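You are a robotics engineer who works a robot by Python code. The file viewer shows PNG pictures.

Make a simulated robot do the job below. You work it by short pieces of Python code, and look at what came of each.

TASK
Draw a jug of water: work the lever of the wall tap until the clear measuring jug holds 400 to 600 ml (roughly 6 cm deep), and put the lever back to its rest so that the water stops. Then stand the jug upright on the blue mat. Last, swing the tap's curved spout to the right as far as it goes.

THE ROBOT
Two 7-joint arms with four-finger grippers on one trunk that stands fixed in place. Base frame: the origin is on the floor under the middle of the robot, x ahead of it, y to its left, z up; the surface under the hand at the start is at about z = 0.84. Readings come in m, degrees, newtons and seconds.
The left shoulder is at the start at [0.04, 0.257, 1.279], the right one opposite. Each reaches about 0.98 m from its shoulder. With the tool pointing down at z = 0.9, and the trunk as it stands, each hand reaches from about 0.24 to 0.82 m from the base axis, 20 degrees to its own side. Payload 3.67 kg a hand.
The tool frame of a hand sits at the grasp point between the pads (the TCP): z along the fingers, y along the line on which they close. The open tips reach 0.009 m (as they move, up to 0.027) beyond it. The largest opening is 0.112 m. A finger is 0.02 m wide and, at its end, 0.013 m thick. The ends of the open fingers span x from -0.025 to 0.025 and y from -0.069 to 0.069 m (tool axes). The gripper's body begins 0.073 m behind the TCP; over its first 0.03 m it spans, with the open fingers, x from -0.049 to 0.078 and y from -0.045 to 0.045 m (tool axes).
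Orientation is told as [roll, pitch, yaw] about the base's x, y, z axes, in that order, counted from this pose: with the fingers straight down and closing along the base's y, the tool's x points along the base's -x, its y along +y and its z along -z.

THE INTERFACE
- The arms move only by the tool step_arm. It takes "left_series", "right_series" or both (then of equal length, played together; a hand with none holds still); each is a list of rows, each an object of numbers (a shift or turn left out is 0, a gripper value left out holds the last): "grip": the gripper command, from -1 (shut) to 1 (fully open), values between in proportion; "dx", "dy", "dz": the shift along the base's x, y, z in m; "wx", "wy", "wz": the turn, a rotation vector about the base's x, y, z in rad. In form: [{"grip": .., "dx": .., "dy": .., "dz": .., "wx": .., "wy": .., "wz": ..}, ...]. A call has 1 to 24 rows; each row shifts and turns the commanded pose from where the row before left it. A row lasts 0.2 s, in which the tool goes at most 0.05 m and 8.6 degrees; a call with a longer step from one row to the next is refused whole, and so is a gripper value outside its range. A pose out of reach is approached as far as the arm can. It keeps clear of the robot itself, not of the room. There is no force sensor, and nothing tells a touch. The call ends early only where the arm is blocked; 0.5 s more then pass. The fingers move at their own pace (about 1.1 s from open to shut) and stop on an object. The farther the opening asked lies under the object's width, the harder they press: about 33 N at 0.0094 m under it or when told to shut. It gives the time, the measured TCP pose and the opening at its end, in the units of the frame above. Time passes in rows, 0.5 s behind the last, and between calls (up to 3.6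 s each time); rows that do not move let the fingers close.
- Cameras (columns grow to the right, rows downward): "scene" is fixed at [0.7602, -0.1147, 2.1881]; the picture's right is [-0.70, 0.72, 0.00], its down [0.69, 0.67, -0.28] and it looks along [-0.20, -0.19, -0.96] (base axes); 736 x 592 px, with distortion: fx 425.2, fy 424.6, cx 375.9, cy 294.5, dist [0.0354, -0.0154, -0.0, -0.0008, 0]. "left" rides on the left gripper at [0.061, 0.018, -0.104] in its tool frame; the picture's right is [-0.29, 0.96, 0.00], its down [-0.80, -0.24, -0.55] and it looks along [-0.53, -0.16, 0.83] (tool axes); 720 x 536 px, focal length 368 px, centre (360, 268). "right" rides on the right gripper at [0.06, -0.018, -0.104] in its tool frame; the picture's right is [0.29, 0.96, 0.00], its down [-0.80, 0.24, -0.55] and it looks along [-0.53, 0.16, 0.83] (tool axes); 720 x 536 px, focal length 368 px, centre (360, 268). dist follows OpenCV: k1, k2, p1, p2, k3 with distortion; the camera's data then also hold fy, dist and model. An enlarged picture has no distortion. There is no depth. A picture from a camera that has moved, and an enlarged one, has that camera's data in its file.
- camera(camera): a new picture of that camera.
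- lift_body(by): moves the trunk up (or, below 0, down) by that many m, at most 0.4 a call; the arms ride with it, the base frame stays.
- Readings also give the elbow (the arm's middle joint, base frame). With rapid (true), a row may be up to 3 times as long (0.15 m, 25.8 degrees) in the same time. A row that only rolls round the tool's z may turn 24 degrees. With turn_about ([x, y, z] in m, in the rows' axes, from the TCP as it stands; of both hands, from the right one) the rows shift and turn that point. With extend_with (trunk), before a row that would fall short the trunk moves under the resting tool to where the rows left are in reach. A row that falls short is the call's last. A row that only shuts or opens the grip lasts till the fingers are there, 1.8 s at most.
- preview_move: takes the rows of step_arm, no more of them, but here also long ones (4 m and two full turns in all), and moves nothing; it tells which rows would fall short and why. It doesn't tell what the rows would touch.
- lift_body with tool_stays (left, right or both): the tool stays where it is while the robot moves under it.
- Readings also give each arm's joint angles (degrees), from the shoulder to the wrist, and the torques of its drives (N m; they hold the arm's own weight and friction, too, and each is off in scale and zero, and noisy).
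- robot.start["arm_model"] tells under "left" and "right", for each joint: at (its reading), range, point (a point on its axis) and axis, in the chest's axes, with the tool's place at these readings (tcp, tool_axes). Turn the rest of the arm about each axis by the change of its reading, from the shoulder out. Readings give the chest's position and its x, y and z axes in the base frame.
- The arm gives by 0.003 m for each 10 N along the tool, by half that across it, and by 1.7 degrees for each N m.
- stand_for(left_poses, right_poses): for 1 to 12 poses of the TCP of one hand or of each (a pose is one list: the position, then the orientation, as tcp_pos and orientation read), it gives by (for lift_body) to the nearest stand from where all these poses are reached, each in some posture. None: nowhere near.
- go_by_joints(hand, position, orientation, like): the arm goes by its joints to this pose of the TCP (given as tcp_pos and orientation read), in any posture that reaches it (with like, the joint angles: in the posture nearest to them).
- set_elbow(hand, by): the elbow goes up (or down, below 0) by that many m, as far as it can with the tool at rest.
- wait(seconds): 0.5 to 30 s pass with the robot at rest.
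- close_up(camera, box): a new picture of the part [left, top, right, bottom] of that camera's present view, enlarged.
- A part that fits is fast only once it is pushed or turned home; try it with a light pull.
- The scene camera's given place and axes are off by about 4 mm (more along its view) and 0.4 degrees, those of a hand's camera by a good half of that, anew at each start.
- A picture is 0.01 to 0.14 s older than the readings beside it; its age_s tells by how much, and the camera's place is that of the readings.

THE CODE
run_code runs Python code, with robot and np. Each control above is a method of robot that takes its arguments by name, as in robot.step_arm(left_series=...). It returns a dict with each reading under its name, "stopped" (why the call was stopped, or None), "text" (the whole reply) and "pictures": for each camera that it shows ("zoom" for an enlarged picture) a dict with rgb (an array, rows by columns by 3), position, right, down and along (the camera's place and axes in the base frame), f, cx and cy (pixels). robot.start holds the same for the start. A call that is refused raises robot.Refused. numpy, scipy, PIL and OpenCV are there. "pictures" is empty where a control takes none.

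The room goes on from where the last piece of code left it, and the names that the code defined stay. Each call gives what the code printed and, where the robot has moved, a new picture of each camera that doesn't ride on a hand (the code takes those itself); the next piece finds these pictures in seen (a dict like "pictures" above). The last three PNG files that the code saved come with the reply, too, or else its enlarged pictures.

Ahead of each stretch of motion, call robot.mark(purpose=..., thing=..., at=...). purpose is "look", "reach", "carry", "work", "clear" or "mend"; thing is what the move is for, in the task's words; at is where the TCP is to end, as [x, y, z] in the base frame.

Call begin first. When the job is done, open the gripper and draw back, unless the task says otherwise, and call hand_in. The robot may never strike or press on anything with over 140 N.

Request:
begin()

```text
The code runs in /workdir/runs/start0.
time: 0.0
left_tcp_pos: [0.4307, -0.0091, 1.3217]
left_orientation: [0.1, 0.1, 0.0]
left_opening: 0.1117
left_joint angles: [107.9, 21.6, -71.8, 99.2, -68.3, 110.6, -95.7]
left_joint torques: [20.58, 3.24, 12.17, -3.84, -0.23, 0.1, 0.06]
left_elbow: [0.3577, 0.3569, 1.394]
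right_tcp_pos: [0.3356, -0.382, 1.3104]
right_orientation: [0.0, 0.0, 0.0]
right_opening: 0.1121
right_joint angles: [24.5, 105.3, 11.6, 125.0, -55.7, 109.8, -140.7]
right_joint torques: [7.24, 13.79, 8.52, -5.05, -0.15, 0.07, -0.09]
right_elbow: [0.029, -0.592, 1.3819]
trunk travel left (down, up): [-0.4, 0.114]
chest position: [0.0036, -0.0031, 1.2791]
chest axes: [[1.0, 0.0002, -0.0035], [-0.0002, 1.0, 0.0017], [0.0035, -0.0017, 1.0]]
at 0 s; pictures: scene
```

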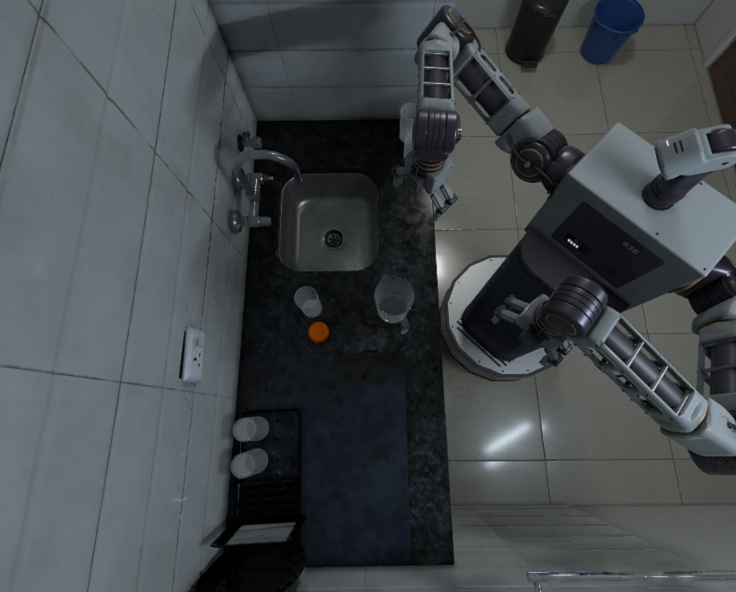

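```python
import numpy as np, cv2
from PIL import Image
print(robot.start.keys())
for k,v in robot.start.items():
    if k not in('pictures',): print(k, v)
sc=robot.start['pictures']['scene']
print({k:v for k,v in sc.items() if k!='rgb'})
def save(p,name): Image.fromarray(np.asarray(p['rgb']).astype(np.uint8)).save(name)
z=robot.close_up(camera='scene',box=[200,110,340,250]); z1=z['pictures']['zoom']; save(z1,'a.png')
print({k:v for k,v in z1.items() if k!='rgb'}, z1['rgb'].shape)
z=robot.close_up(camera='scene',box=[340,250,450,360]); z2=z['pictures']['zoom']; save(z2,'b.png')
z=robot.close_up(camera='scene',box=[200,100,480,380]); z3=z['pictures']['zoom']; save(z3,'c.png')
```

```text
dict_keys(['stopped', 'text', 'time', 'left_tcp_pos', 'left_orientation', 'left_opening', 'left_joint angles', 'left_joint torques', 'left_elbow', 'right_tcp_pos', 'right_orientation', 'right_opening', 'right_joint angles', 'right_joint torques', 'right_elbow', 'trunk travel left (down, up)', 'chest position', 'chest axes', 'pictures', 'arm_model'])
stopped None
text time: 0.0
left_tcp_pos: [0.4307, -0.0091, 1.3217]
left_orientation: [0.1, 0.1, 0.0]
left_opening: 0.1117
left_joint angles: [107.9, 21.6, -71.8, 99.2, -68.3, 110.6, -95.7]
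left_joint torques: [20.58, 3.24, 12.17, -3.84, -0.23, 0.1, 0.06]
left_elbow: [0.3577, 0.3569, 1.394]
right_tcp_pos: [0.3356, -0.382, 1.3104]
right_orientation: [0.0, 0.0, 0.0]
right_opening: 0.1121
right_joint angles: [24.5, 105.3, 11.6, 125.0, -55.7, 109.8, -140.7]
right_joint torques: [7.24, 13.79, 8.52, -5.05, -0.15, 0.07, -0.09]
right_elbow: [0.029, -0.592, 1.3819]
trunk travel left (down, up): [-0.4, 0.114]
chest position: [0.0036, -0.0031, 1.2791]
chest axes: [[1.0, 0.0002, -0.0035], [-0.0002, 1.0, 0.0017], [0.0035, -0.0017, 1.0]]
time 0.0
left_tcp_pos [0.4307, -0.0091, 1.3217]
left_orientation [0.1, 0.1, 0.0]
left_opening 0.1117
left_joint angles [107.9, 21.6, -71.8, 99.2, -68.3, 110.6, -95.7]
left_joint torques [20.58, 3.24, 12.17, -3.84, -0.23, 0.1, 0.06]
left_elbow [0.3577, 0.3569, 1.394]
right_tcp_pos [0.3356, -0.382, 1.3104]
right_orientation [0.0, 0.0, 0.0]
right_opening 0.1121
right_joint angles [24.5, 105.3, 11.6, 125.0, -55.7, 109.8, -140.7]
right_joint torques [7.24, 13.79, 8.52, -5.05, -0.15, 0.07, -0.09]
right_elbow [0.029, -0.592, 1.3819]
trunk travel left (down, up) [-0.4, 0.114]
chest position [0.0036, -0.0031, 1.2791]
chest axes [[1.0, 0.0002, -0.0035], [-0.0002, 1.0, 0.0017], [0.0035, -0.0017, 1.0]]
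arm_model {'left': {'at': [107.94, 21.63, -71.84, 99.23, -68.34, 110.63, -95.68], 'range': [[-66.0, 170.0], [-23.0, 147.0], [-147.0, 147.0], [2.0, 144.0], [-164.0, 164.0], [-115.0, 115.0], [-172.0, 172.0]], 'point': [[0.0356, 0.1832, 0.0007], [0.0356, 0.2587, 0.0006], [0.1287, 0.2976, 0.0311], [0.3537, 0.3599, 0.1153], [0.3947, 0.2481, 0.172], [0.4195, -0.0046, 0.2685], [0.4198, -0.0048, 0.2135]], 'axis': [[0.0, -1.0, 0.0017], [-0.3113, 0.0016, 0.9503], [-0.8834, -0.3691, -0.2888], [0.405, -0.2911, -0.8667], [-0.0911, 0.9304, -0.3551], [0.995, 0.0995, 0.0056], [-0.0059, 0.0024, 1.0]], 'slides': [False, False, False, False, False, False, False], 'tcp': [0.4208, -0.0052, 0.047], 'tool_axes': [[-1.0, -0.0006, -0.0059], [-0.0005, 1.0, -0.0024], [0.0059, -0.0024, -1.0]]}, 'right': {'at': [24.53, 105.29, 11.64, 125.02, -55.73, 109.82, -140.66], 'range': [[-66.0, 170.0], [-23.0, 147.0], [-147.0, 147.0], [2.0, 144.0], [-164.0, 164.0], [-115.0, 115.0], [-172.0, 172.0]], 'point': [[0.0356, -0.1789, 0.0013], [0.0356, -0.2544, 0.0015], [0.0239, -0.3561, 0.0269], [0.0229, -0.5915, 0.1052], [0.1277, -0.5397, 0.1662], [0.3248, -0.3773, 0.259], [0.3251, -0.3774, 0.204]], 'axis': [[0.0, -1.0, 0.0017], [-0.9083, -0.0007, -0.4183], [-0.1103, -0.9642, 0.2411], [-0.5785, 0.2595, 0.7733], [0.7252, 0.5977, 0.3419], [-0.6343, 0.7731, -0.0059], [0.0061, -0.0026, -1.0]], 'slides': [False, False, False, False, False, False, False], 'tcp': [0.3261, -0.3779, 0.0376], 'tool_axes': [[-1.0, -0.0005, -0.0061], [-0.0004, 1.0, -0.0026], [0.0061, -0.0026, -1.0]]}}
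{'position': array([ 0.7602, -0.1147,  2.1881]), 'right': array([-0.6972,  0.7168,  0.    ]), 'down': array([ 0.6883,  0.6695, -0.2794]), 'along': array([-0.2003, -0.1948, -0.9602]), 'f': 425.2, 'cx': 375.9, 'cy': 294.5, 'fy': 424.6, 'dist': array([ 0.0354, -0.0154, -0.    , -0.0008,  0.    ]), 'model': 'radial', 'age_s': 0.035}
{'position': array([ 0.7602, -0.1147,  2.1881]), 'right': array([-0.6972,  0.7168,  0.    ]), 'down': array([ 0.6883,  0.6695, -0.2794]), 'along': array([-0.2003, -0.1948, -0.9602]), 'f': 1798.0, 'cx': 812.4, 'cy': 776.1, 'age_s': 0.035} (589, 736, 3)
at 0 s; pictures: a.png, b.png, c.png
```

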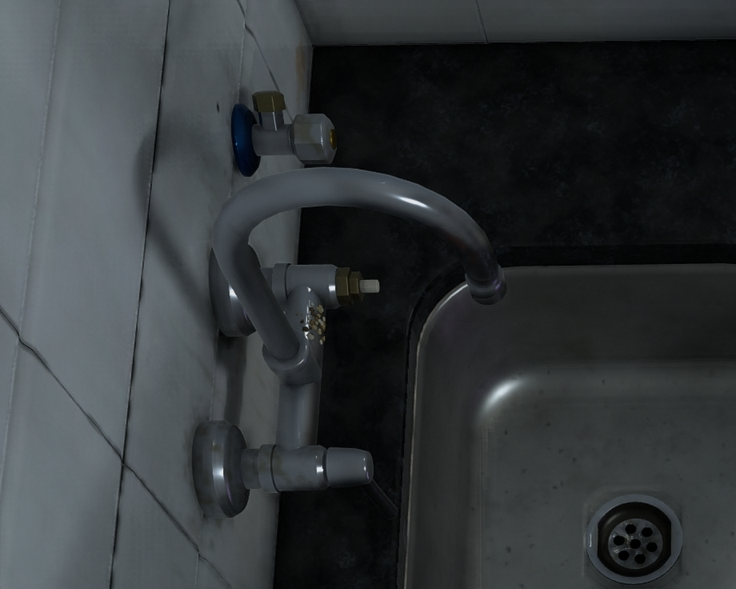

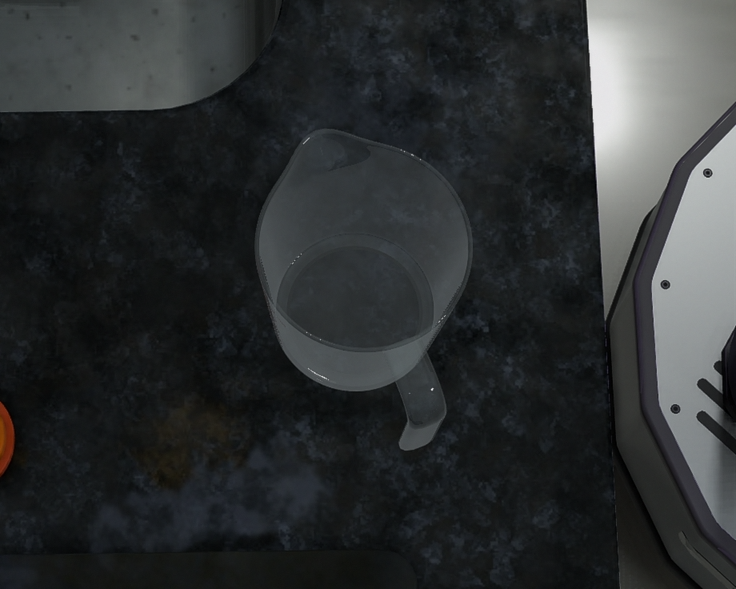

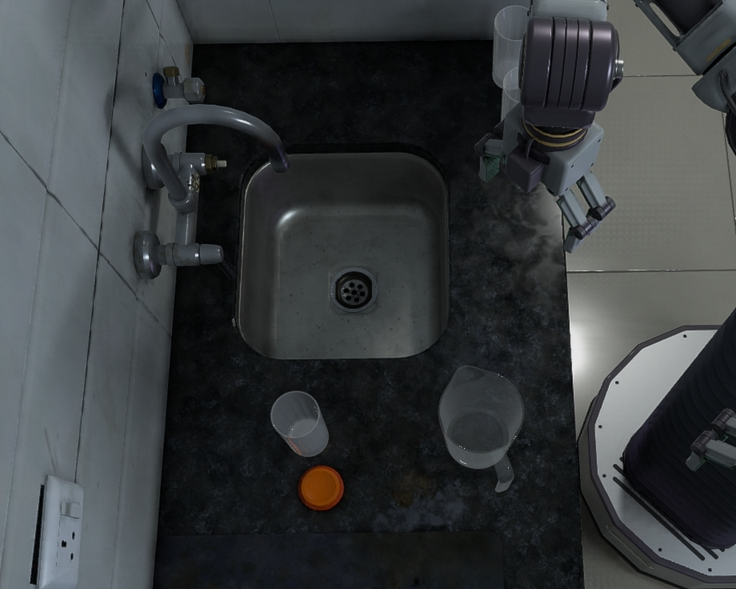

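```python
L0=robot.camera(camera='left')['pictures']['left']; save(L0,'l.png')
R0=robot.camera(camera='right')['pictures']['right']; save(R0,'r.png')
for p in (L0,R0): print({k:v for k,v in p.items() if k!='rgb'})
```

```text
{'position': array([0.3705, 0.0081, 1.4255]), 'right': array([ 2.877e-01,  9.577e-01, -8.000e-04]), 'down': array([ 0.7978, -0.2392,  0.5536]), 'along': array([ 0.53  , -0.1598, -0.8328]), 'f': 367.7, 'cx': 360.0, 'cy': 268.0, 'age_s': 0.042}
{'position': array([ 0.2749, -0.4006,  1.4147]), 'right': array([-2.884e-01,  9.575e-01,  6.000e-04]), 'down': array([0.7971, 0.2398, 0.5541]), 'along': array([ 0.5304,  0.1604, -0.8324]), 'f': 367.7, 'cx': 360.0, 'cy': 268.0, 'age_s': 0.052}
at 0 s; pictures: l.png, r.png
```

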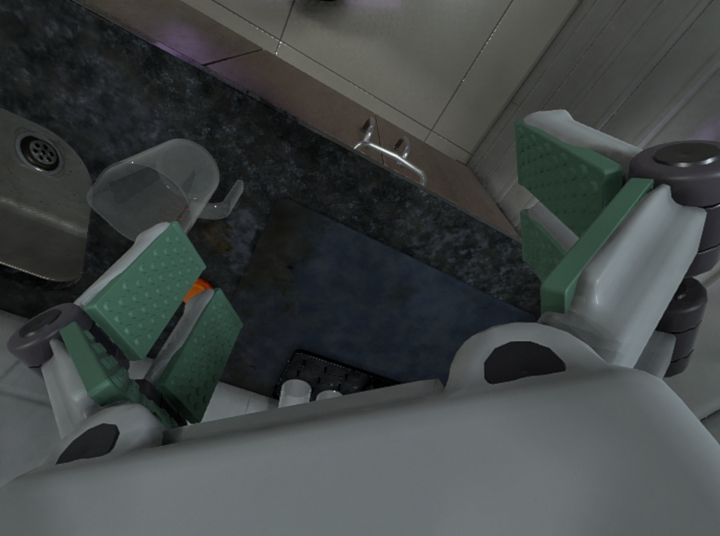

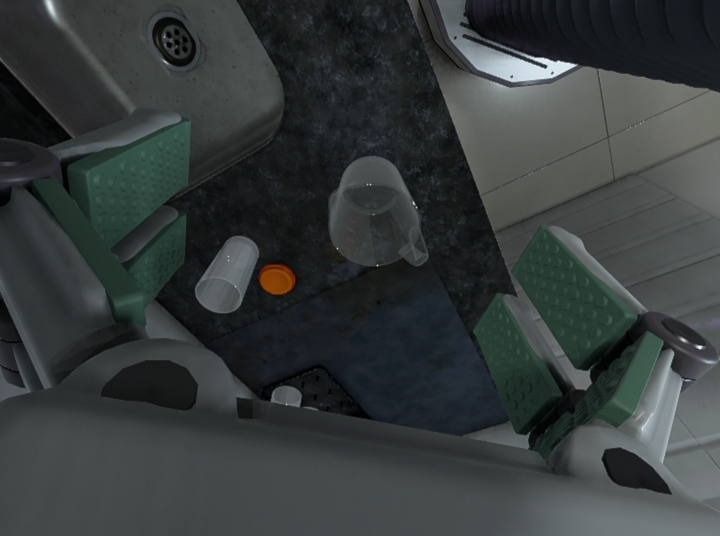

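```python
from scipy.spatial.transform import Rotation as Rot
np.set_printoptions(precision=4,suppress=True)
def ray(p,u,v):
    if 'dist' in p and p.get('dist') is not None:
        K=np.array([[p['f'],0,p['cx']],[0,p.get('fy',p['f']),p['cy']],[0,0,1]])
        x,y=cv2.undistortPoints(np.array([[[u,v]]],float),K,np.array(p['dist'],float))[0,0]
    else:
        x=(u-p['cx'])/p['f']; y=(v-p['cy'])/p['f']
    d=np.array(p['along'])+x*np.array(p['right'])+y*np.array(p['down'])
    return np.array(p['position']),d/np.linalg.norm(d)
def onz(p,u,v,z):
    o,d=ray(p,u,v); return o+d*(z-o[2])/d[2]
def proj(p,X):
    X=np.atleast_2d(X)-np.array(p['position'])
    c=np.stack([X@np.array(p['right']),X@np.array(p['down']),X@np.array(p['along'])],1)
    x=c[:,0]/c[:,2]; y=c[:,1]/c[:,2]
    if 'dist' in p and p.get('dist') is not None:
        k1,k2,p1,p2,k3=p['dist']; r2=x*x+y*y; s=1+k1*r2+k2*r2**2+k3*r2**3
        x,y=x*s+2*p1*x*y+p2*(r2+2*x*x), y*s+p1*(r2+2*y*y)+2*p2*x*y
    return np.stack([p['f']*x+p['cx'],p.get('fy',p['f'])*y+p['cy']],1)
def tri(*obs):
    A=np.zeros((3,3));b=np.zeros(3);rs=[]
    for p,u,v in obs:
        o,d=ray(p,u,v);M=np.eye(3)-np.outer(d,d);A+=M;b+=M@o;rs.append((o,M))
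    X=np.linalg.solve(A,b); return X,[float(np.linalg.norm(M@(X-o))) for o,M in rs]
def bright(p,name,g=0.6,gain=1.0):
    a=np.asarray(p['rgb']).astype(float)/255
    Image.fromarray((np.clip(gain*a**g,0,1)*255).astype(np.uint8)).save(name)
z4=robot.close_up(camera='scene',box=[220,180,320,260])['pictures']['zoom']; bright(z4,'a.png',0.55,1.3)
lz=robot.close_up(camera='left',box=[70,110,270,270])['pictures']['zoom']; bright(lz,'b.png',0.7,1.3)
rz=robot.close_up(camera='right',box=[300,140,460,280])['pictures']['zoom']; bright(rz,'c.png',0.7,1.3)
for n,(u,v) in dict(c_far_r=(427,120),c_near_r=(453,564),c_far_l=(257,121),drain=(333,238),mat1=(405,353),mat2=(412,564),mat3=(242,353),jug=(393,305),orange=(318,331)).items():
    print(n,onz(sc,u,v,0.84))
print(tri((sc,333.5,238),(L0,41,152),(R0,176,40)))
print(tri((sc,318,332),(R0,277,278)))
```

```text
c_far_r [-0.1401 -0.7244  0.84  ]
c_near_r [0.8863 0.3053 0.84  ]
c_far_l [ 0.3049 -1.173   0.84  ]
drain [ 0.4367 -0.6346  0.84  ]
mat1 [ 0.5534 -0.187   0.84  ]
mat2 [0.9654 0.2244 0.84  ]
mat3 [ 0.9123 -0.557   0.84  ]
jug [ 0.4656 -0.323   0.84  ]
orange [ 0.6967 -0.4363  0.84  ]
(array([ 0.3915, -0.7069,  0.6431]), [0.003876650933702151, 0.003045626005593931, 0.0017939057208802246])
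(array([ 0.6998, -0.4329,  0.8512]), [0.0016370327543269063, 0.0016370327543266947])
at 0 s; pictures: a.png, b.png, c.png
```

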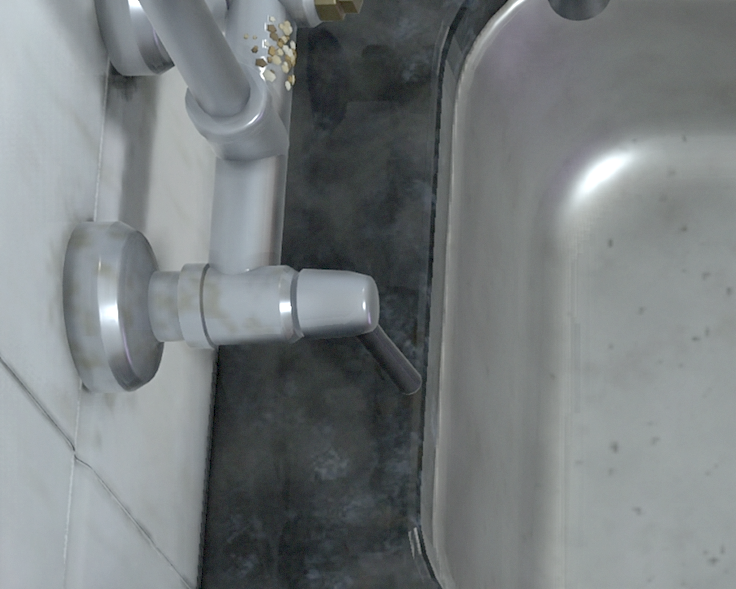

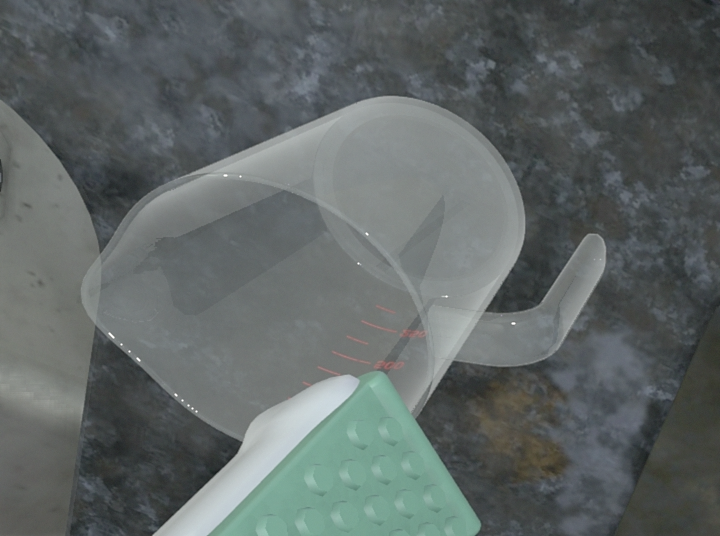

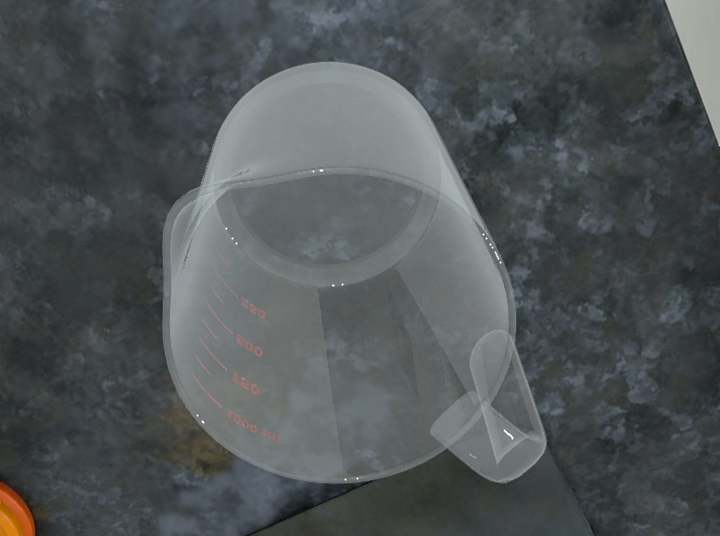

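```python
from scipy.optimize import least_squares
s2=np.sqrt(.5)
Fv=np.array([s2,-s2,0]);Lv=np.array([s2,s2,0]);Zv=np.array([0,0,1.])
C=np.stack([Fv,Lv,Zv],1)
def W(f,l,z): return C@np.array([f,l,z])
def FL(X): return np.asarray(X)@C
def onF(p,u,v,F):
    o,d=ray(p,u,v); return o+d*(F-o@Fv)/(d@Fv)
def onL(p,u,v,L):
    o,d=ray(p,u,v); return o+d*(L-o@Lv)/(d@Lv)
def fitcirc(obs,x0,fixz=None):
    def res(x):
        z=fixz if fixz is not None else x[3]
        return [np.linalg.norm(onz(p,u,v,z)[:2]-x[:2])-x[2] for p,pts in obs for u,v in pts]
    r=least_squares(res,x0); return r.x,r.fun
rim=[(z2,[(255,243),(473,238),(365,351),(300,331),(440,322),(455,183),(262,280)]),
     (lz,[(222,174),(300,192),(368,234),(412,285),(434,350),(433,392),(195,414),(240,440)]),
     (rz,[(350,483),(260,467),(198,424),(164,330),(516,310),(497,250),(420,185),(420,468)])]
x,f=fitcirc(rim,[0.48,-0.3,0.06,0.99]);print(x,f); rimc=x
base=[(z2,[(357,391),(355,234),(277,315),(433,315),(305,373)]),(lz,[(390,96),(460,118),(510,175),(524,230),(315,180)]),(rz,[(330,62),(213,175),(335,287),(260,83),(400,85)])]
x,f=fitcirc(base,[0.48,-0.3,0.05,0.84]);print(x,f); basec=x
print('tip',tri((z2,320,129),(lz,82,290)))
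print('handle end',tri((z2,411,449),(lz,595,235),(rz,492,330)))
print('handle bend',tri((z2,427,424),(lz,548,335),(rz,523,463)))
print('handle root',tri((z2,405,355),(lz,434,335),(rz,452,412)))
print('wall foot', [FL(onz(sc,u,v,0.84)) for u,v in [(257,121),(246,270),(240,370)]], FL(onz(z1,312,47,0.84)),FL(onz(z1,274,580,0.84)))
print('sink',[FL(onz(z3,u,v,0.84)) for u,v in [(243,200),(236,310),(449,200),(449,310),(340,153),(340,359)]])
print('sink L0',[FL(onz(L0,u,v,0.84)) for u,v in [(91,200),(86,260)]])
Fw=1.045
print('flange L',FL(onF(z1,207,470,Fw)),'flange R',FL(onF(z1,225,288,Fw)),'valve',FL(onF(z1,240,140,Fw)))
print('drain',FL([0.3915,-0.7069,0.6431]))
```

```text
[ 0.4785 -0.3154  0.0595  0.9899] [-0.0009  0.002  -0.0027 -0.0026 -0.0011  0.0052 -0.0023 -0.0005 -0.
  0.0011  0.0019  0.0018  0.0027 -0.0029 -0.0023  0.0007  0.0021  0.0038
  0.0033 -0.0036 -0.0034 -0.0027  0.0004]
[ 0.4781 -0.3154  0.0491  0.8468] [-0.0012  0.0017 -0.003  -0.0003 -0.0022  0.0003  0.0009  0.0006  0.0018
 -0.0027 -0.0005  0.0032  0.0019  0.0021 -0.0028]
tip (array([ 0.4445, -0.3801,  0.985 ]), [0.0021686243161628876, 0.0021686243161627814])
handle end (array([ 0.5162, -0.2321,  0.8656]), [0.0015092706918419245, 0.0031953720701107524, 0.0019709200962720217])
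handle bend (array([ 0.5211, -0.2281,  0.965 ]), [0.002767796023027429, 0.0007868531086809928, 0.0033950203022748257])
handle root (array([ 0.5034, -0.264 ,  0.976 ]), [0.00456268753545455, 0.0011141213833304154, 0.003654747335835612])
wall foot [array([ 1.045 , -0.6138,  0.84  ]), array([ 1.0464, -0.0273,  0.84  ]), array([1.0411, 0.3044, 0.84  ])] [ 1.0468 -0.6142  0.84  ] [ 1.045  -0.1065  0.84  ]
sink [array([ 0.9427, -0.3041,  0.84  ]), array([ 0.9444, -0.1056,  0.84  ]), array([ 0.5973, -0.2993,  0.84  ]), array([ 0.6004, -0.1009,  0.84  ]), array([ 0.7816, -0.3914,  0.84  ]), array([ 0.7749, -0.0195,  0.84  ])]
sink L0 [array([ 0.694 , -0.0177,  0.84  ]), array([ 0.8283, -0.0118,  0.84  ])]
flange L [ 1.045  -0.1208  1.0108] flange R [ 1.045  -0.271   1.0067] valve [ 1.045  -0.4018  1.0024]
drain [ 0.7767 -0.223   0.6431]
at 0 s; pictures: none, as the robot has not moved
```

```python
zt=1.009
print('hub end',FL(onz(z4,374,303,zt)),'hub base',FL(onz(z4,298,303,zt)),'body',FL(onz(z4,248,270,zt)),FL(onz(z4,255,160,zt)))
print('stem R',FL(onz(z1,378,286,zt)))
for L in (-0.1,-0.12,-0.14): print('lever tip',FL(onL(z4,412,383,L)), 'root',FL(onL(z4,366,335,L)))
for z in (1.0,1.05,1.1,1.15,1.2): print('tip',FL(onz(z1,487,292,z)))
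print('riser',FL(onL(z1,285,350,-0.196)),FL(onL(z1,235,255,-0.196)))
for uv in [(230,235),(260,198),(330,184),(400,197),(460,228),(482,268),(487,292)]: print(uv,FL(onL(z1,*uv,-0.196)))
print(FL(sc['position']))
z5=robot.close_up(camera='scene',box=[220,125,320,225])['pictures']['zoom']; bright(z5,'a.png',0.55,1.3)
z6=robot.close_up(camera='scene',box=[270,160,390,280])['pictures']['zoom']; bright(z6,'b.png',0.55,1.3)
z7=robot.close_up(camera='scene',box=[200,320,480,592])['pictures']['zoom']; bright(z7,'c.png',0.55,1.3)
```

```text
hub end [ 0.9284 -0.1226  1.009 ] hub base [ 0.9597 -0.123   1.009 ] body [ 0.9813 -0.1383  1.009 ] [ 0.9818 -0.1889  1.009 ]
stem R [ 0.9308 -0.2697  1.009 ]
lever tip [ 0.9182 -0.1     0.9795] root [ 0.9264 -0.1     1.0261]
lever tip [ 0.9289 -0.12    0.9361] root [ 0.9374 -0.12    0.9843]
lever tip [ 0.9397 -0.14    0.8927] root [ 0.9485 -0.14    0.9426]
tip [ 0.8516 -0.269   1.    ]
tip [ 0.8418 -0.2385  1.05  ]
tip [ 0.832 -0.208  1.1  ]
tip [ 0.8221 -0.1775  1.15  ]
tip [ 0.8123 -0.1469  1.2   ]
riser [ 0.9841 -0.196   1.0466] [ 0.9824 -0.196   1.1676]
(230, 235) [ 0.9786 -0.196   1.1902]
(260, 198) [ 0.948  -0.196   1.2294]
(330, 184) [ 0.9017 -0.196   1.2429]
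(400, 197) [ 0.8625 -0.196   1.2287]
(460, 228) [ 0.8321 -0.196   1.1948]
(482, 268) [ 0.8263 -0.196   1.1489]
(487, 292) [ 0.8281 -0.196   1.1196]
[0.6186 0.4564 2.1881]
at 0 s; pictures: a.png, b.png, c.png
```

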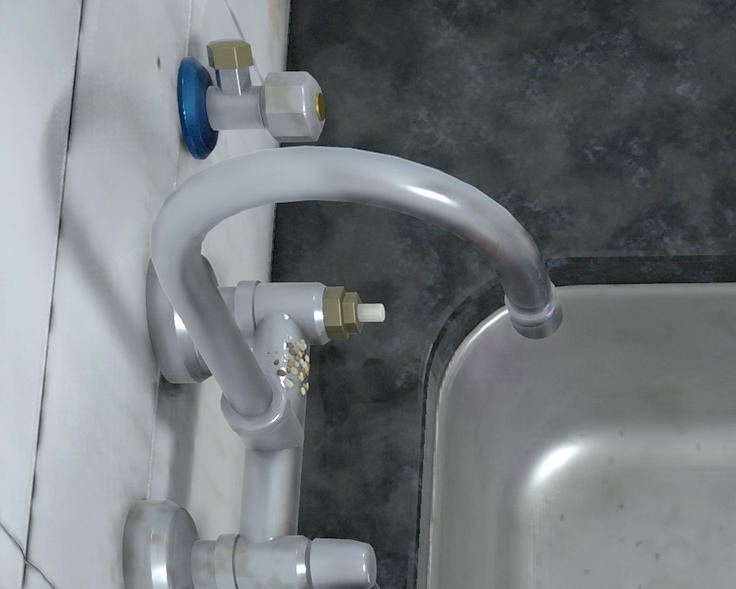

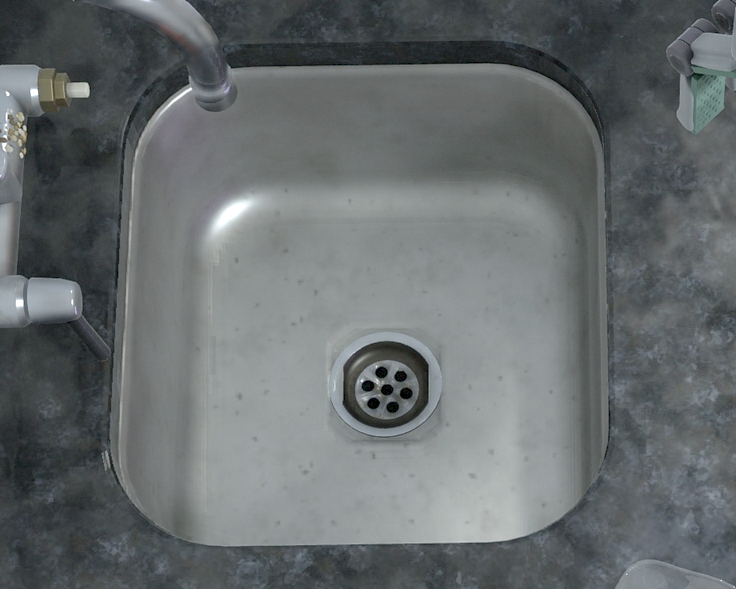

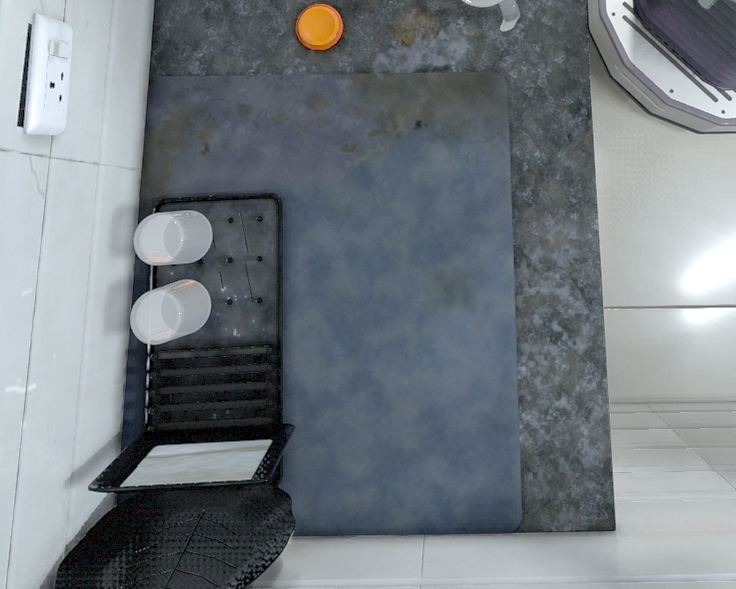

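```python
rd=robot.close_up(camera='right',box=[110,0,250,104])['pictures']['zoom']; bright(rd,'a.png',0.7,1.3)
ld=robot.close_up(camera='left',box=[0,100,140,204])['pictures']['zoom']; bright(ld,'b.png',0.7,1.3)
zh=robot.close_up(camera='scene',box=[365,280,435,345])['pictures']['zoom']; bright(zh,'c.png',0.6,1.3)
print(proj(L0,[W(0.83,-0.196,0.655),W(0.83,-0.196,0.715),W(0.83,-0.196,0.805)]))
```

```text
[[ 47.7111 181.1456]
 [ 26.8863 191.6414]
 [-10.13   210.2977]]
at 0 s; pictures: a.png, b.png, c.png
```

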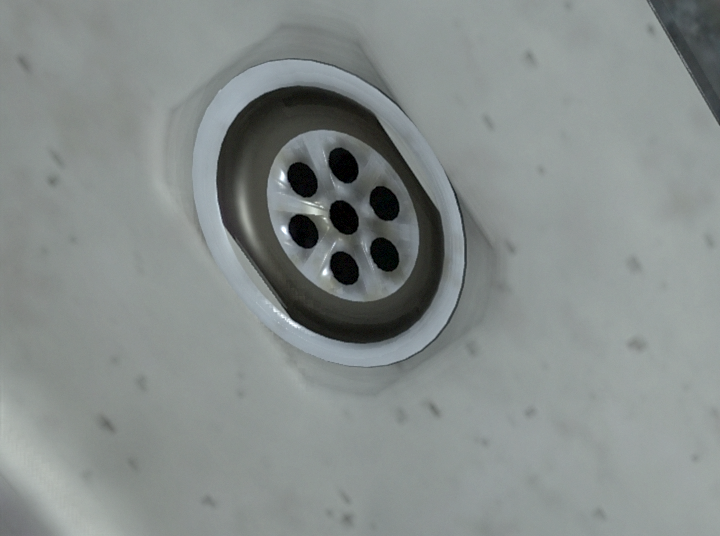

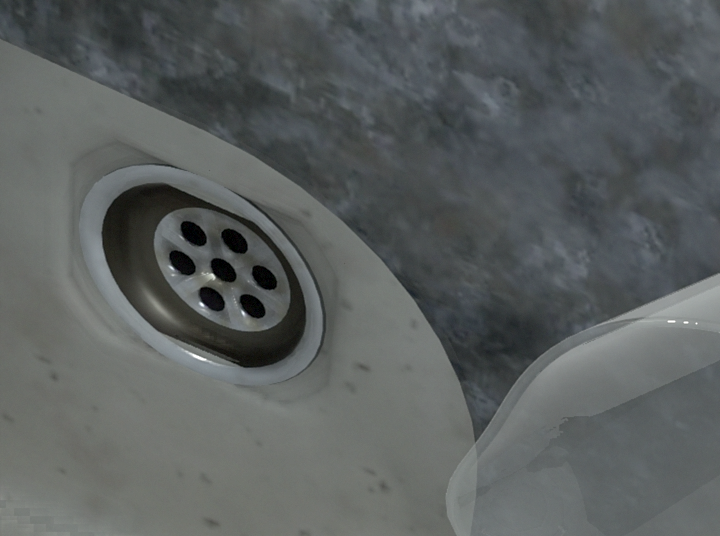

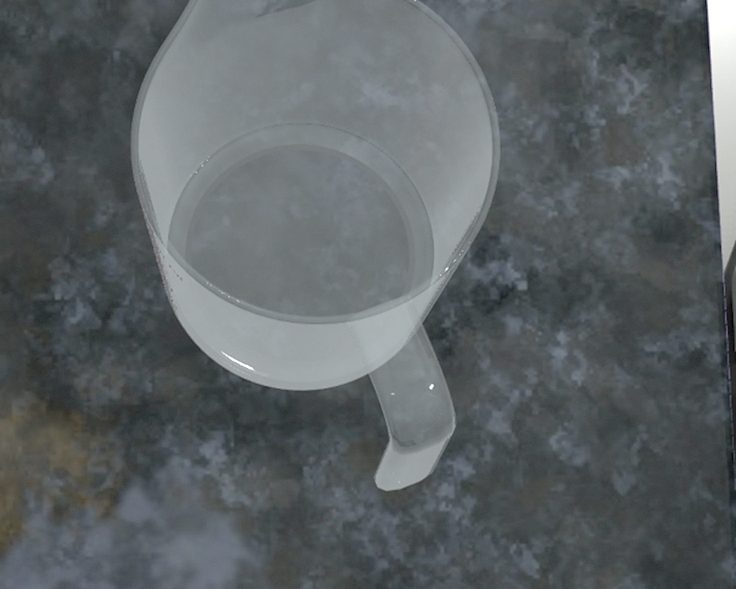

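```python
X,e=tri((z6,386.5,389.5),(rd,344,217),(ld,223,270));print(FL(X),e)
ring=[(z6,[(331,384),(441,384),(386,332),(386,436)]),(rd,[(294,59),(192,180),(466,250),(365,367),(400,110),(255,310)]),(ld,[(148,165),(80,225),(325,325),(255,385),(245,200),(150,340)])]
x,f=fitcirc(ring,[0.39,-0.7,0.04,0.65]);print(x,FL([x[0],x[1],x[3]]),f)
a=onz(zh,371,375,0.977);b=onz(zh,423,325,0.977);c=onz(zh,389,435,0.975);d=onz(zh,455,415,0.975)
print(a,b,c,d,np.linalg.norm(c-d))
for e1,e2 in((a,c),(b,d)): v=e2-e1;print(np.degrees(np.arctan2(v[1],v[0])))
m=(c+d)/2-np.r_[rimc[:2],0];print(np.degrees(np.arctan2(m[1],m[0])),np.linalg.norm(m[:2]))
R0m=np.diag([-1.,1,-1])
def Rof(o): return Rot.from_euler('xyz',o,degrees=True).as_matrix()@R0m
def Oof(R): return Rot.from_matrix(R@R0m.T).as_euler('xyz',degrees=True)
def Rh(az,tilt):
    # tool x toward azimuth az (base deg); fingers lean away from az by tilt
    h=np.array([np.cos(np.radians(az)),np.sin(np.radians(az)),0]);t=np.radians(tilt)
    z=-h*np.sin(t)-Zv*np.cos(t);x=h*np.cos(t)-Zv*np.sin(t);return np.stack([x,np.cross(z,x),z],1)
print(Oof(Rh(180,0)),Oof(Rh(64,15)))
def Rh(az,tilt):
    h=np.array([np.cos(np.radians(az)),np.sin(np.radians(az)),0]);t=np.radians(tilt)
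    z=-h*np.sin(t)-Zv*np.cos(t);x=h*np.cos(t)-Zv*np.sin(t);return np.stack([x,np.cross(z,x),z],1)
state=dict(robot.start)
cmd={'p':np.array(state['right_tcp_pos']),'R':Rof(state['right_orientation'])}
def mkrows(poses,p0=None,R0=None,grips=None):
    p=cmd['p'] if p0 is None else p0;R=cmd['R'] if R0 is None else R0;rows=[]
    for i,(q,S) in enumerate(poses):
        w=Rot.from_matrix(S@R.T).as_rotvec();d=q-p
        r=dict(dx=float(d[0]),dy=float(d[1]),dz=float(d[2]),wx=float(w[0]),wy=float(w[1]),wz=float(w[2]))
        if grips is not None and grips[i] is not None:r['grip']=float(grips[i])
        rows.append(r);p,R=q,S
    return rows
def hv(az): return np.array([np.cos(np.radians(az)),np.sin(np.radians(az)),0])
J=np.array([0.4783,-0.3154,0])
poses=[(np.array([0.45,-0.33,1.25]),Rh(115,15)),(J+0.09*hv(64)+[0,0,1.05],Rh(64,15)),(J+0.09*hv(64)+[0,0,0.96],Rh(64,15)),(J+0.09*hv(64)+[0,0,1.02],Rh(64,15)),
 (W(0.76,-0.196,1.02)+0.09*hv(120),Rh(120,15)),(W(0.83,-0.196,0.77)+0.09*hv(120),Rh(120,15))]
print(robot.preview_move(right_series=mkrows(poses))['text'])
```

```text
[ 0.7763 -0.2188  0.642 ] [0.002913389487629612, 0.0030864608116398062, 0.002808021706646288]
[ 0.3947 -0.7049  0.0447  0.6499] [ 0.7775 -0.2194  0.6499] [-0.0043  0.0027  0.0036 -0.003  -0.001   0.0035 -0.0019  0.0022 -0.0033
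  0.0026  0.0001 -0.0016  0.0024 -0.      0.0012 -0.0034]
[ 0.5166 -0.2524  0.977 ] [ 0.4928 -0.2517  0.977 ] [ 0.5265 -0.235   0.975 ] [ 0.5069 -0.2243  0.975 ] 0.022305744810038983
60.37016468101151
62.821879348240685
66.00696222366194 0.09385742361710736
[ 0.  0. -0.] [   0.  -15. -116.]
every row is in reach
at 0 s; pictures: scene
```

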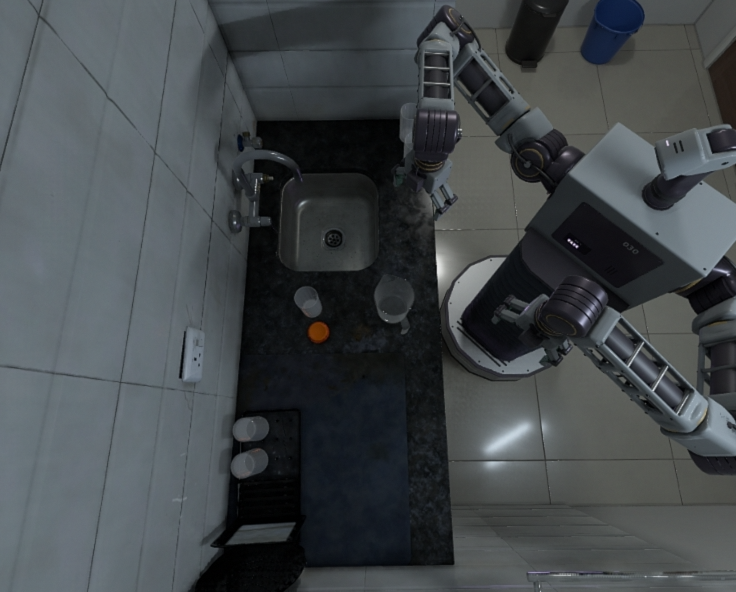

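```python
from scipy.spatial.transform import Slerp
def seg(p1,R1,n=None,p0=None,R0=None,vmax=0.045,wmax=8.0,ease=True):
    p0=cmd['p'] if p0 is None else p0;R0=cmd['R'] if R0 is None else R0
    ang=np.degrees(Rot.from_matrix(R1@R0.T).magnitude());d=np.linalg.norm(p1-p0)
    if n is None: n=max(1,int(np.ceil(max(d/vmax,ang/wmax)))+(1 if ease else 0))
    w=np.ones(n)
    if ease and n>2: w[0]=w[-1]=0.5
    s=np.cumsum(w)/w.sum();sl=Slerp([0,1],Rot.from_matrix([R0,R1]))
    return [(p0+(p1-p0)*t,sl(min(t,1)).as_matrix()) for t in s]
def show(r):
    print('t',r['time'],'stopped',r['stopped'],'pos',r['right_tcp_pos'],'FL',FL(r['right_tcp_pos']),'ori',r['right_orientation'],'open',r['right_opening'])
    print('  q',r['right_joint angles'],'tau',r['right_joint torques'],'elbow',FL(r['right_elbow']),'chest',r['chest position'])
    print('  err',FL(np.array(r['right_tcp_pos'])-cmd['p']),np.degrees(Rot.from_matrix(Rof(r['right_orientation'])@cmd['R'].T).as_rotvec())@C)
def go(poses,grips=None,quiet=False):
    global state
    r=robot.step_arm(right_series=mkrows(poses,grips=grips))
    cmd['p'],cmd['R']=poses[-1]
    state=r
    if not quiet or r['stopped']: show(r)
    return r
def camat(p,R):
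    return dict(position=p+R@np.array([0.06,-0.018,-0.104]),right=R@np.array([0.2884,0.9575,0]),down=R@np.array([-0.797,0.24,-0.554]),along=R@np.array([-0.5304,0.1604,0.8324]),f=367.7,cx=360,cy=268)
p1=np.array([0.42,-0.32,1.21]);R1=Rh(115,15)
print(proj(camat(p1,R1),[W(0.93,-0.122,1.009),W(0.93,-0.122,0.936),W(0.828,-0.196,1.12),W(0.9,-0.196,1.24)]))
robot.mark(purpose='reach',thing='measuring jug',at=list(J+0.09*hv(64)+[0,0,0.96]))
r=go(seg(p1,R1))
R1p=robot.camera(camera='right')['pictures']['right'];bright(R1p,'a.png',0.7,1.2)
```

```text
[[263.9688 342.3197]
 [274.6811 304.5921]
 [157.1001 377.8187]
 [139.859  509.4601]]
t 2.5 stopped None pos [0.4194, -0.3203, 1.2096] FL [0.523  0.0701 1.2096] ori [0.0, -15.0, -64.8] open 0.1121
  q [-2.6, 134.1, 18.0, 129.8, -62.1, 76.6, -70.0] tau [10.06, 9.01, 7.71, -7.39, -0.51, 0.23, -0.13] elbow [ 0.4108 -0.2973  1.5264] chest [0.0041, -0.0028, 1.2793]
  err [-0.0002 -0.0006 -0.0004] [ 0.  -0.   0.2]
at 2 s; pictures: scene, a.png
```

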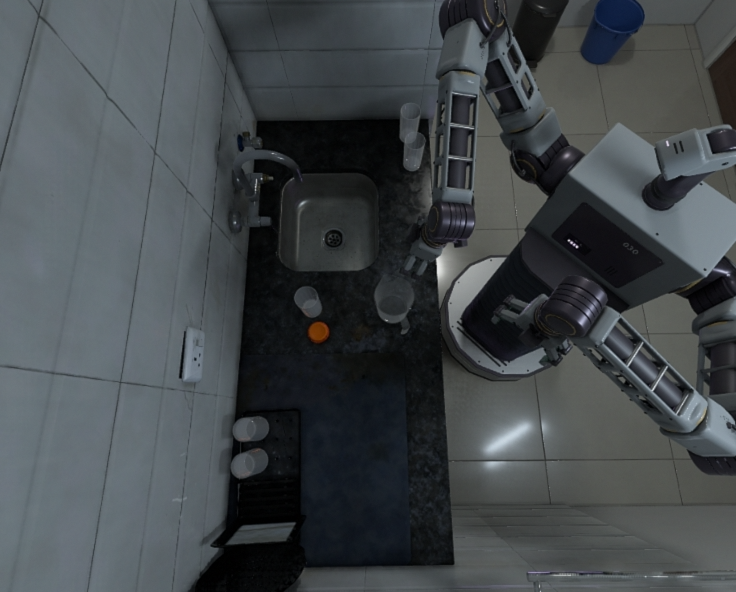

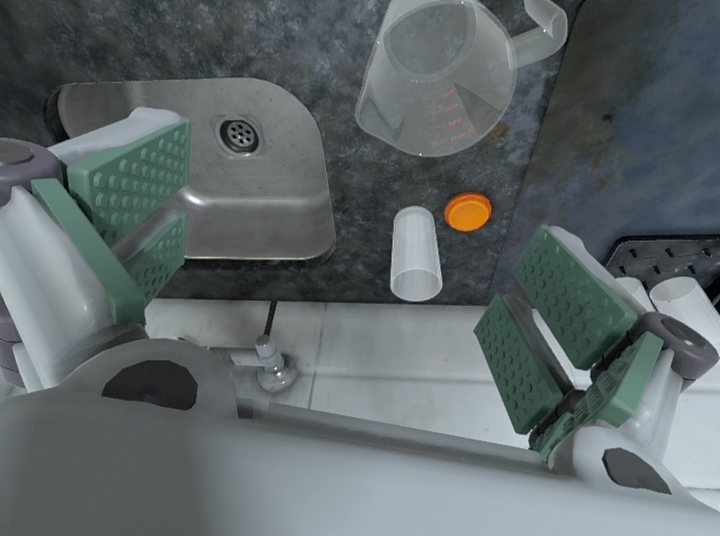

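```python
t1=robot.close_up(camera='right',box=[170,285,330,405])['pictures']['zoom']; bright(t1,'a.png',0.7,1.2)
j1=robot.close_up(camera='right',box=[345,0,585,178])['pictures']['zoom']; bright(j1,'b.png',0.7,1.2)
d1=robot.close_up(camera='right',box=[190,95,290,170])['pictures']['zoom']; bright(d1,'c.png',0.7,1.2)
```

```text
at 2 s; pictures: a.png, b.png, c.png
```

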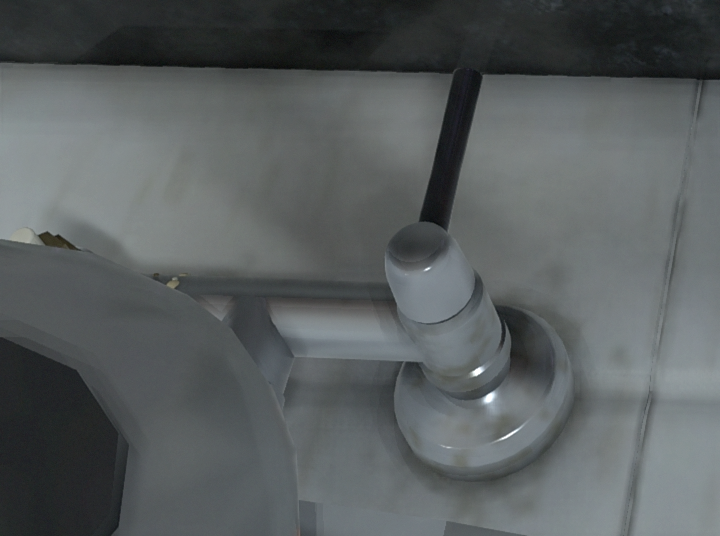

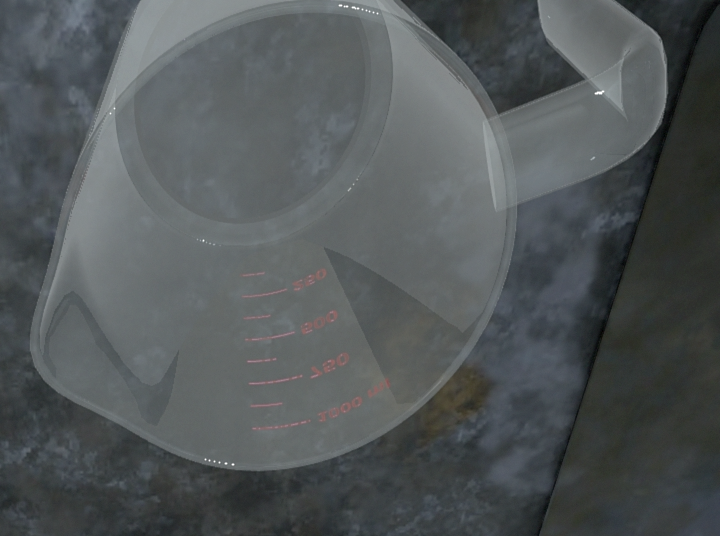

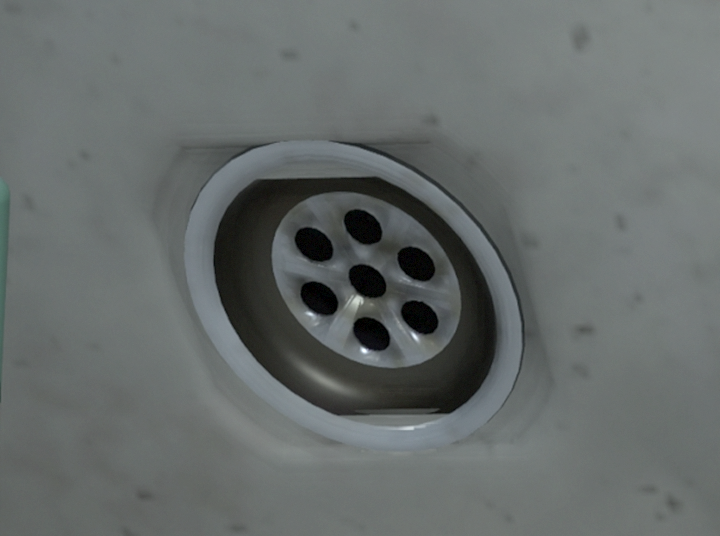

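```python
for n,o in dict(drain=[(z6,386.5,389.5),(rd,344,217),(ld,223,270),(d1,367,281)],drainR=[(rd,344,217),(d1,367,281)],hub=[(z4,372,303),(t1,417,246)],lever=[(z4,412,384),(t1,467,74)],flange=[(z4,98,307),(t1,485,392)],
   orange=[(z3,321,487),(R1p,468,211),(R0,277,278)],hubbase=[(z4,294,303),(t1,437,286)]).items():
    X,e=tri(*o);print(n,FL(X),np.round(e,4))
rim2=[(j1,[(255,470),(400,433),(490,315),(517,205),(480,88),(310,0),(110,112),(170,455)]),rim[2]]
x,f=fitcirc(rim2,[0.48,-0.3,0.06,0.99]);print(x,f)
x2,f=fitcirc(rim2+rim[:2],[0.48,-0.3,0.06,0.99]);print(x2)
for z in (0.975,0.98):
    a=onz(j1,497,117,z);b=onz(j1,517,205,z);c=onz(j1,585,79,z);d=onz(j1,625,162,z)
    print(a,b,c,d,[np.degrees(np.arctan2(*(e2-e1)[1::-1])) for e1,e2 in((a,c),(b,d))],np.linalg.norm(a-b))
print(tri((j1,492,166),(rz,452,412)))
print('scale',[ (k,tri((j1,*a),(rz,*b))) for k,a,b in [(250,(287,291),(238,298)),(500,(295,333),(232,333)),(750,(302,377),(226,369)),(1000,(310,421),(221,406))]])
```

```text
drain [ 0.7759 -0.2196  0.6419] [0.0022 0.0035 0.0032 0.0023]
drainR [ 0.7757 -0.2193  0.6455] [0.0026 0.0026]
hub [ 0.9306 -0.1254  1.0038] [0.0002 0.0002]
lever [ 0.9311 -0.1247  0.9274] [0.001 0.001]
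flange [ 1.0443 -0.1267  1.0028] [0.0011 0.0011]
orange [0.8    0.1887 0.8494] [0.0011 0.0021 0.0031]
hubbase [ 0.9638 -0.1274  1.0008] [0.0003 0.0003]
[ 0.4804 -0.3175  0.06    0.9869] [-0.0026 -0.0002 -0.0024 -0.0008  0.0001  0.0025  0.0022 -0.0006  0.0011
  0.001   0.0018  0.0006 -0.0011 -0.0014 -0.002   0.0019]
[ 0.4782 -0.3159  0.0596  0.9895]
[ 0.4924 -0.2584  0.975 ] [ 0.5142 -0.2661  0.975 ] [ 0.5006 -0.2397  0.975 ] [ 0.5248 -0.2424  0.975 ] [np.float64(66.24123878523821), np.float64(66.00785154193505)] 0.023151449548758068
[ 0.4904 -0.2582  0.98  ] [ 0.5119 -0.2659  0.98  ] [ 0.4985 -0.2399  0.98  ] [ 0.5223 -0.2425  0.98  ] [np.float64(66.24123878523805), np.float64(66.00785154193531)] 0.022789708149558857
(array([ 0.5047, -0.266 ,  0.9718]), [0.0018616249973838533, 0.0018616249973839127])
scale [(250, (array([ 0.5263, -0.3432,  0.8804]), [0.002025025655790402, 0.002025025655790122])), (500, (array([ 0.5289, -0.3444,  0.908 ]), [0.0018771743216188126, 0.0018771743216187027])), (750, (array([ 0.5307, -0.3455,  0.9357]), [0.0017640674126887215, 0.0017640674126886513])), (1000, (array([ 0.5323, -0.3462,  0.9618]), [0.0017307441758882317, 0.0017307441758880107]))]
at 2 s; pictures: none, as the robot has not moved
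```

```python
zs=robot.close_up(camera='scene',box=[225,140,315,212])['pictures']['zoom']; bright(zs,'a.png',0.55,1.3)
outer=[(152,245),(160,212),(183,183),(240,158),(325,146),(400,157),(460,183),(515,222),(545,265),(556,295),(175,305),(215,380)]
inner=[(201,245),(215,225),(250,209),(320,200),(390,211),(445,233),(485,262),(503,290),(220,295),(268,380)]
def spoutpts(x,n=200):
    F0,L0_,zc,r,az,rt=x[:6]
    d=-Fv*np.cos(az)+Lv*np.sin(az);b=W(F0,L0_,0)
    P=[b+Zv*z for z in np.linspace(1.03,zc,n)]+[b+d*(r-r*np.cos(t))+Zv*(zc+r*np.sin(t)) for t in np.linspace(0,np.pi,2*n)]+[b+d*2*r+Zv*z for z in np.linspace(zc,zc-0.05,n)]
    return np.array(P)
def resS(x,fix=None):
    x=x.copy()
    if fix is not None:x[4]=fix
    P=spoutpts(x);out=[]
    for u,v in outer+inner:
        o,d=ray(z5,u,v);out.append(np.linalg.norm(np.cross(P-o,d),axis=1).min()-x[5])
    return np.r_[out,(x[1]+0.2)*0.5]
for az in (-15,-10,-5,0,5,10,15):
    r=least_squares(resS,[0.983,-0.2,1.16,0.078,0,0.011],args=(np.radians(az),));x=r.x.copy();x[4]=np.radians(az)
    print(az,x,np.sqrt(np.mean(r.fun**2)).round(5),FL(spoutpts(x)[-1]))
```

```text
-15 [ 0.9874 -0.1952  1.1422  0.075  -0.2618  0.0115] 0.00589 [ 0.8425 -0.234   1.0922]
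-10 [ 0.9881 -0.1978  1.1443  0.0751 -0.1745  0.0113] 0.00392 [ 0.8402 -0.2239  1.0943]
-5 [ 0.9872 -0.1993  1.1493  0.0765 -0.0873  0.0112] 0.00217 [ 0.8348 -0.2127  1.0993]
0 [ 0.9857 -0.1999  1.1552  0.0786  0.      0.0111] 0.00066 [ 0.8284 -0.1999  1.1052]
5 [ 0.9836 -0.1996  1.1623  0.0818  0.0873  0.0108] 0.00168 [ 0.8207 -0.1853  1.1123]
10 [ 0.9817 -0.1985  1.1682  0.0877  0.1745  0.0104] 0.00327 [ 0.809  -0.168   1.1182]
15 [ 0.9837 -0.1979  1.1529  0.1186  0.2618  0.0108] 0.00328 [ 0.7546 -0.1366  1.1029]
at 2 s; pictures: a.png
```

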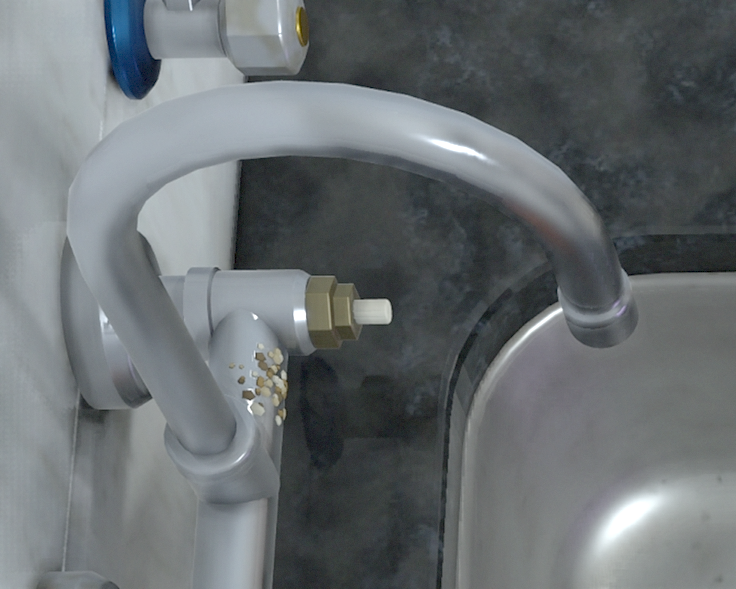

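```python
ct=camat(np.zeros(3),np.eye(3))
for uv in [(190,120),(188,185),(92,168),(108,238),(186,213),(184,263)]:
    o,d=ray(ct,*uv);print(uv,o+d*(-0.056-o[1])/d[1])
for uv in [(543,226),(512,272),(640,320),(592,370),(497,294),(474,330),(563,400),(520,433)]:
    o,d=ray(ct,*uv);print(uv,o+d*(0.056-o[1])/d[1])
J=np.array([0.479,-0.3165,0]);AZ=65.5
Rg=Rh(AZ,15);pg=J+0.091*hv(AZ)+[0,0,0.963]
pre=pg-Rg[:,2]*0.07
ps=seg(pre,Rg)
def gcmd(w): return 2*w/0.112-1
r=go(ps,grips=[gcmd(0.06)]*len(ps))
R2p=robot.camera(camera='right')['pictures']['right'];bright(R2p,'a.png',0.7,1.2)
```

```text
(190, 120) [ 0.0256 -0.056   0.0018]
(188, 185) [ 0.006  -0.056   0.0025]
(92, 168) [ 0.027 -0.056 -0.042]
(108, 238) [ 0.0111 -0.056  -0.0393]
(186, 213) [-0.0033 -0.056   0.0018]
(184, 263) [-0.023 -0.056  0.002]
(543, 226) [0.0241 0.056  0.0047]
(512, 272) [0.0044 0.056  0.0054]
(640, 320) [ 0.0261  0.056  -0.0436]
(592, 370) [ 0.0093  0.056  -0.0436]
(497, 294) [-0.0064  0.056   0.0059]
(474, 330) [-0.0255  0.056   0.0059]
(563, 400) [-0.0027  0.056  -0.0435]
(520, 433) [-0.0224  0.056  -0.0409]
t 5.5 stopped None pos [0.5198, -0.2156, 1.0339] FL [0.52   0.2151 1.0339] ori [0.0, -14.9, -114.6] open 0.0597
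  q [-57.3, 144.6, 46.7, 105.4, -71.2, 77.6, -9.9] tau [20.5, 2.56, 9.73, -3.49, -0.18, 0.51, -0.13] elbow [ 0.5267 -0.0969  1.4201] chest [0.0059, -0.0014, 1.2761]
  err [-0.0043 -0.002   0.0033] [ 0.0937  0.0349 -0.1   ]
at 5 s; pictures: scene, a.png
```

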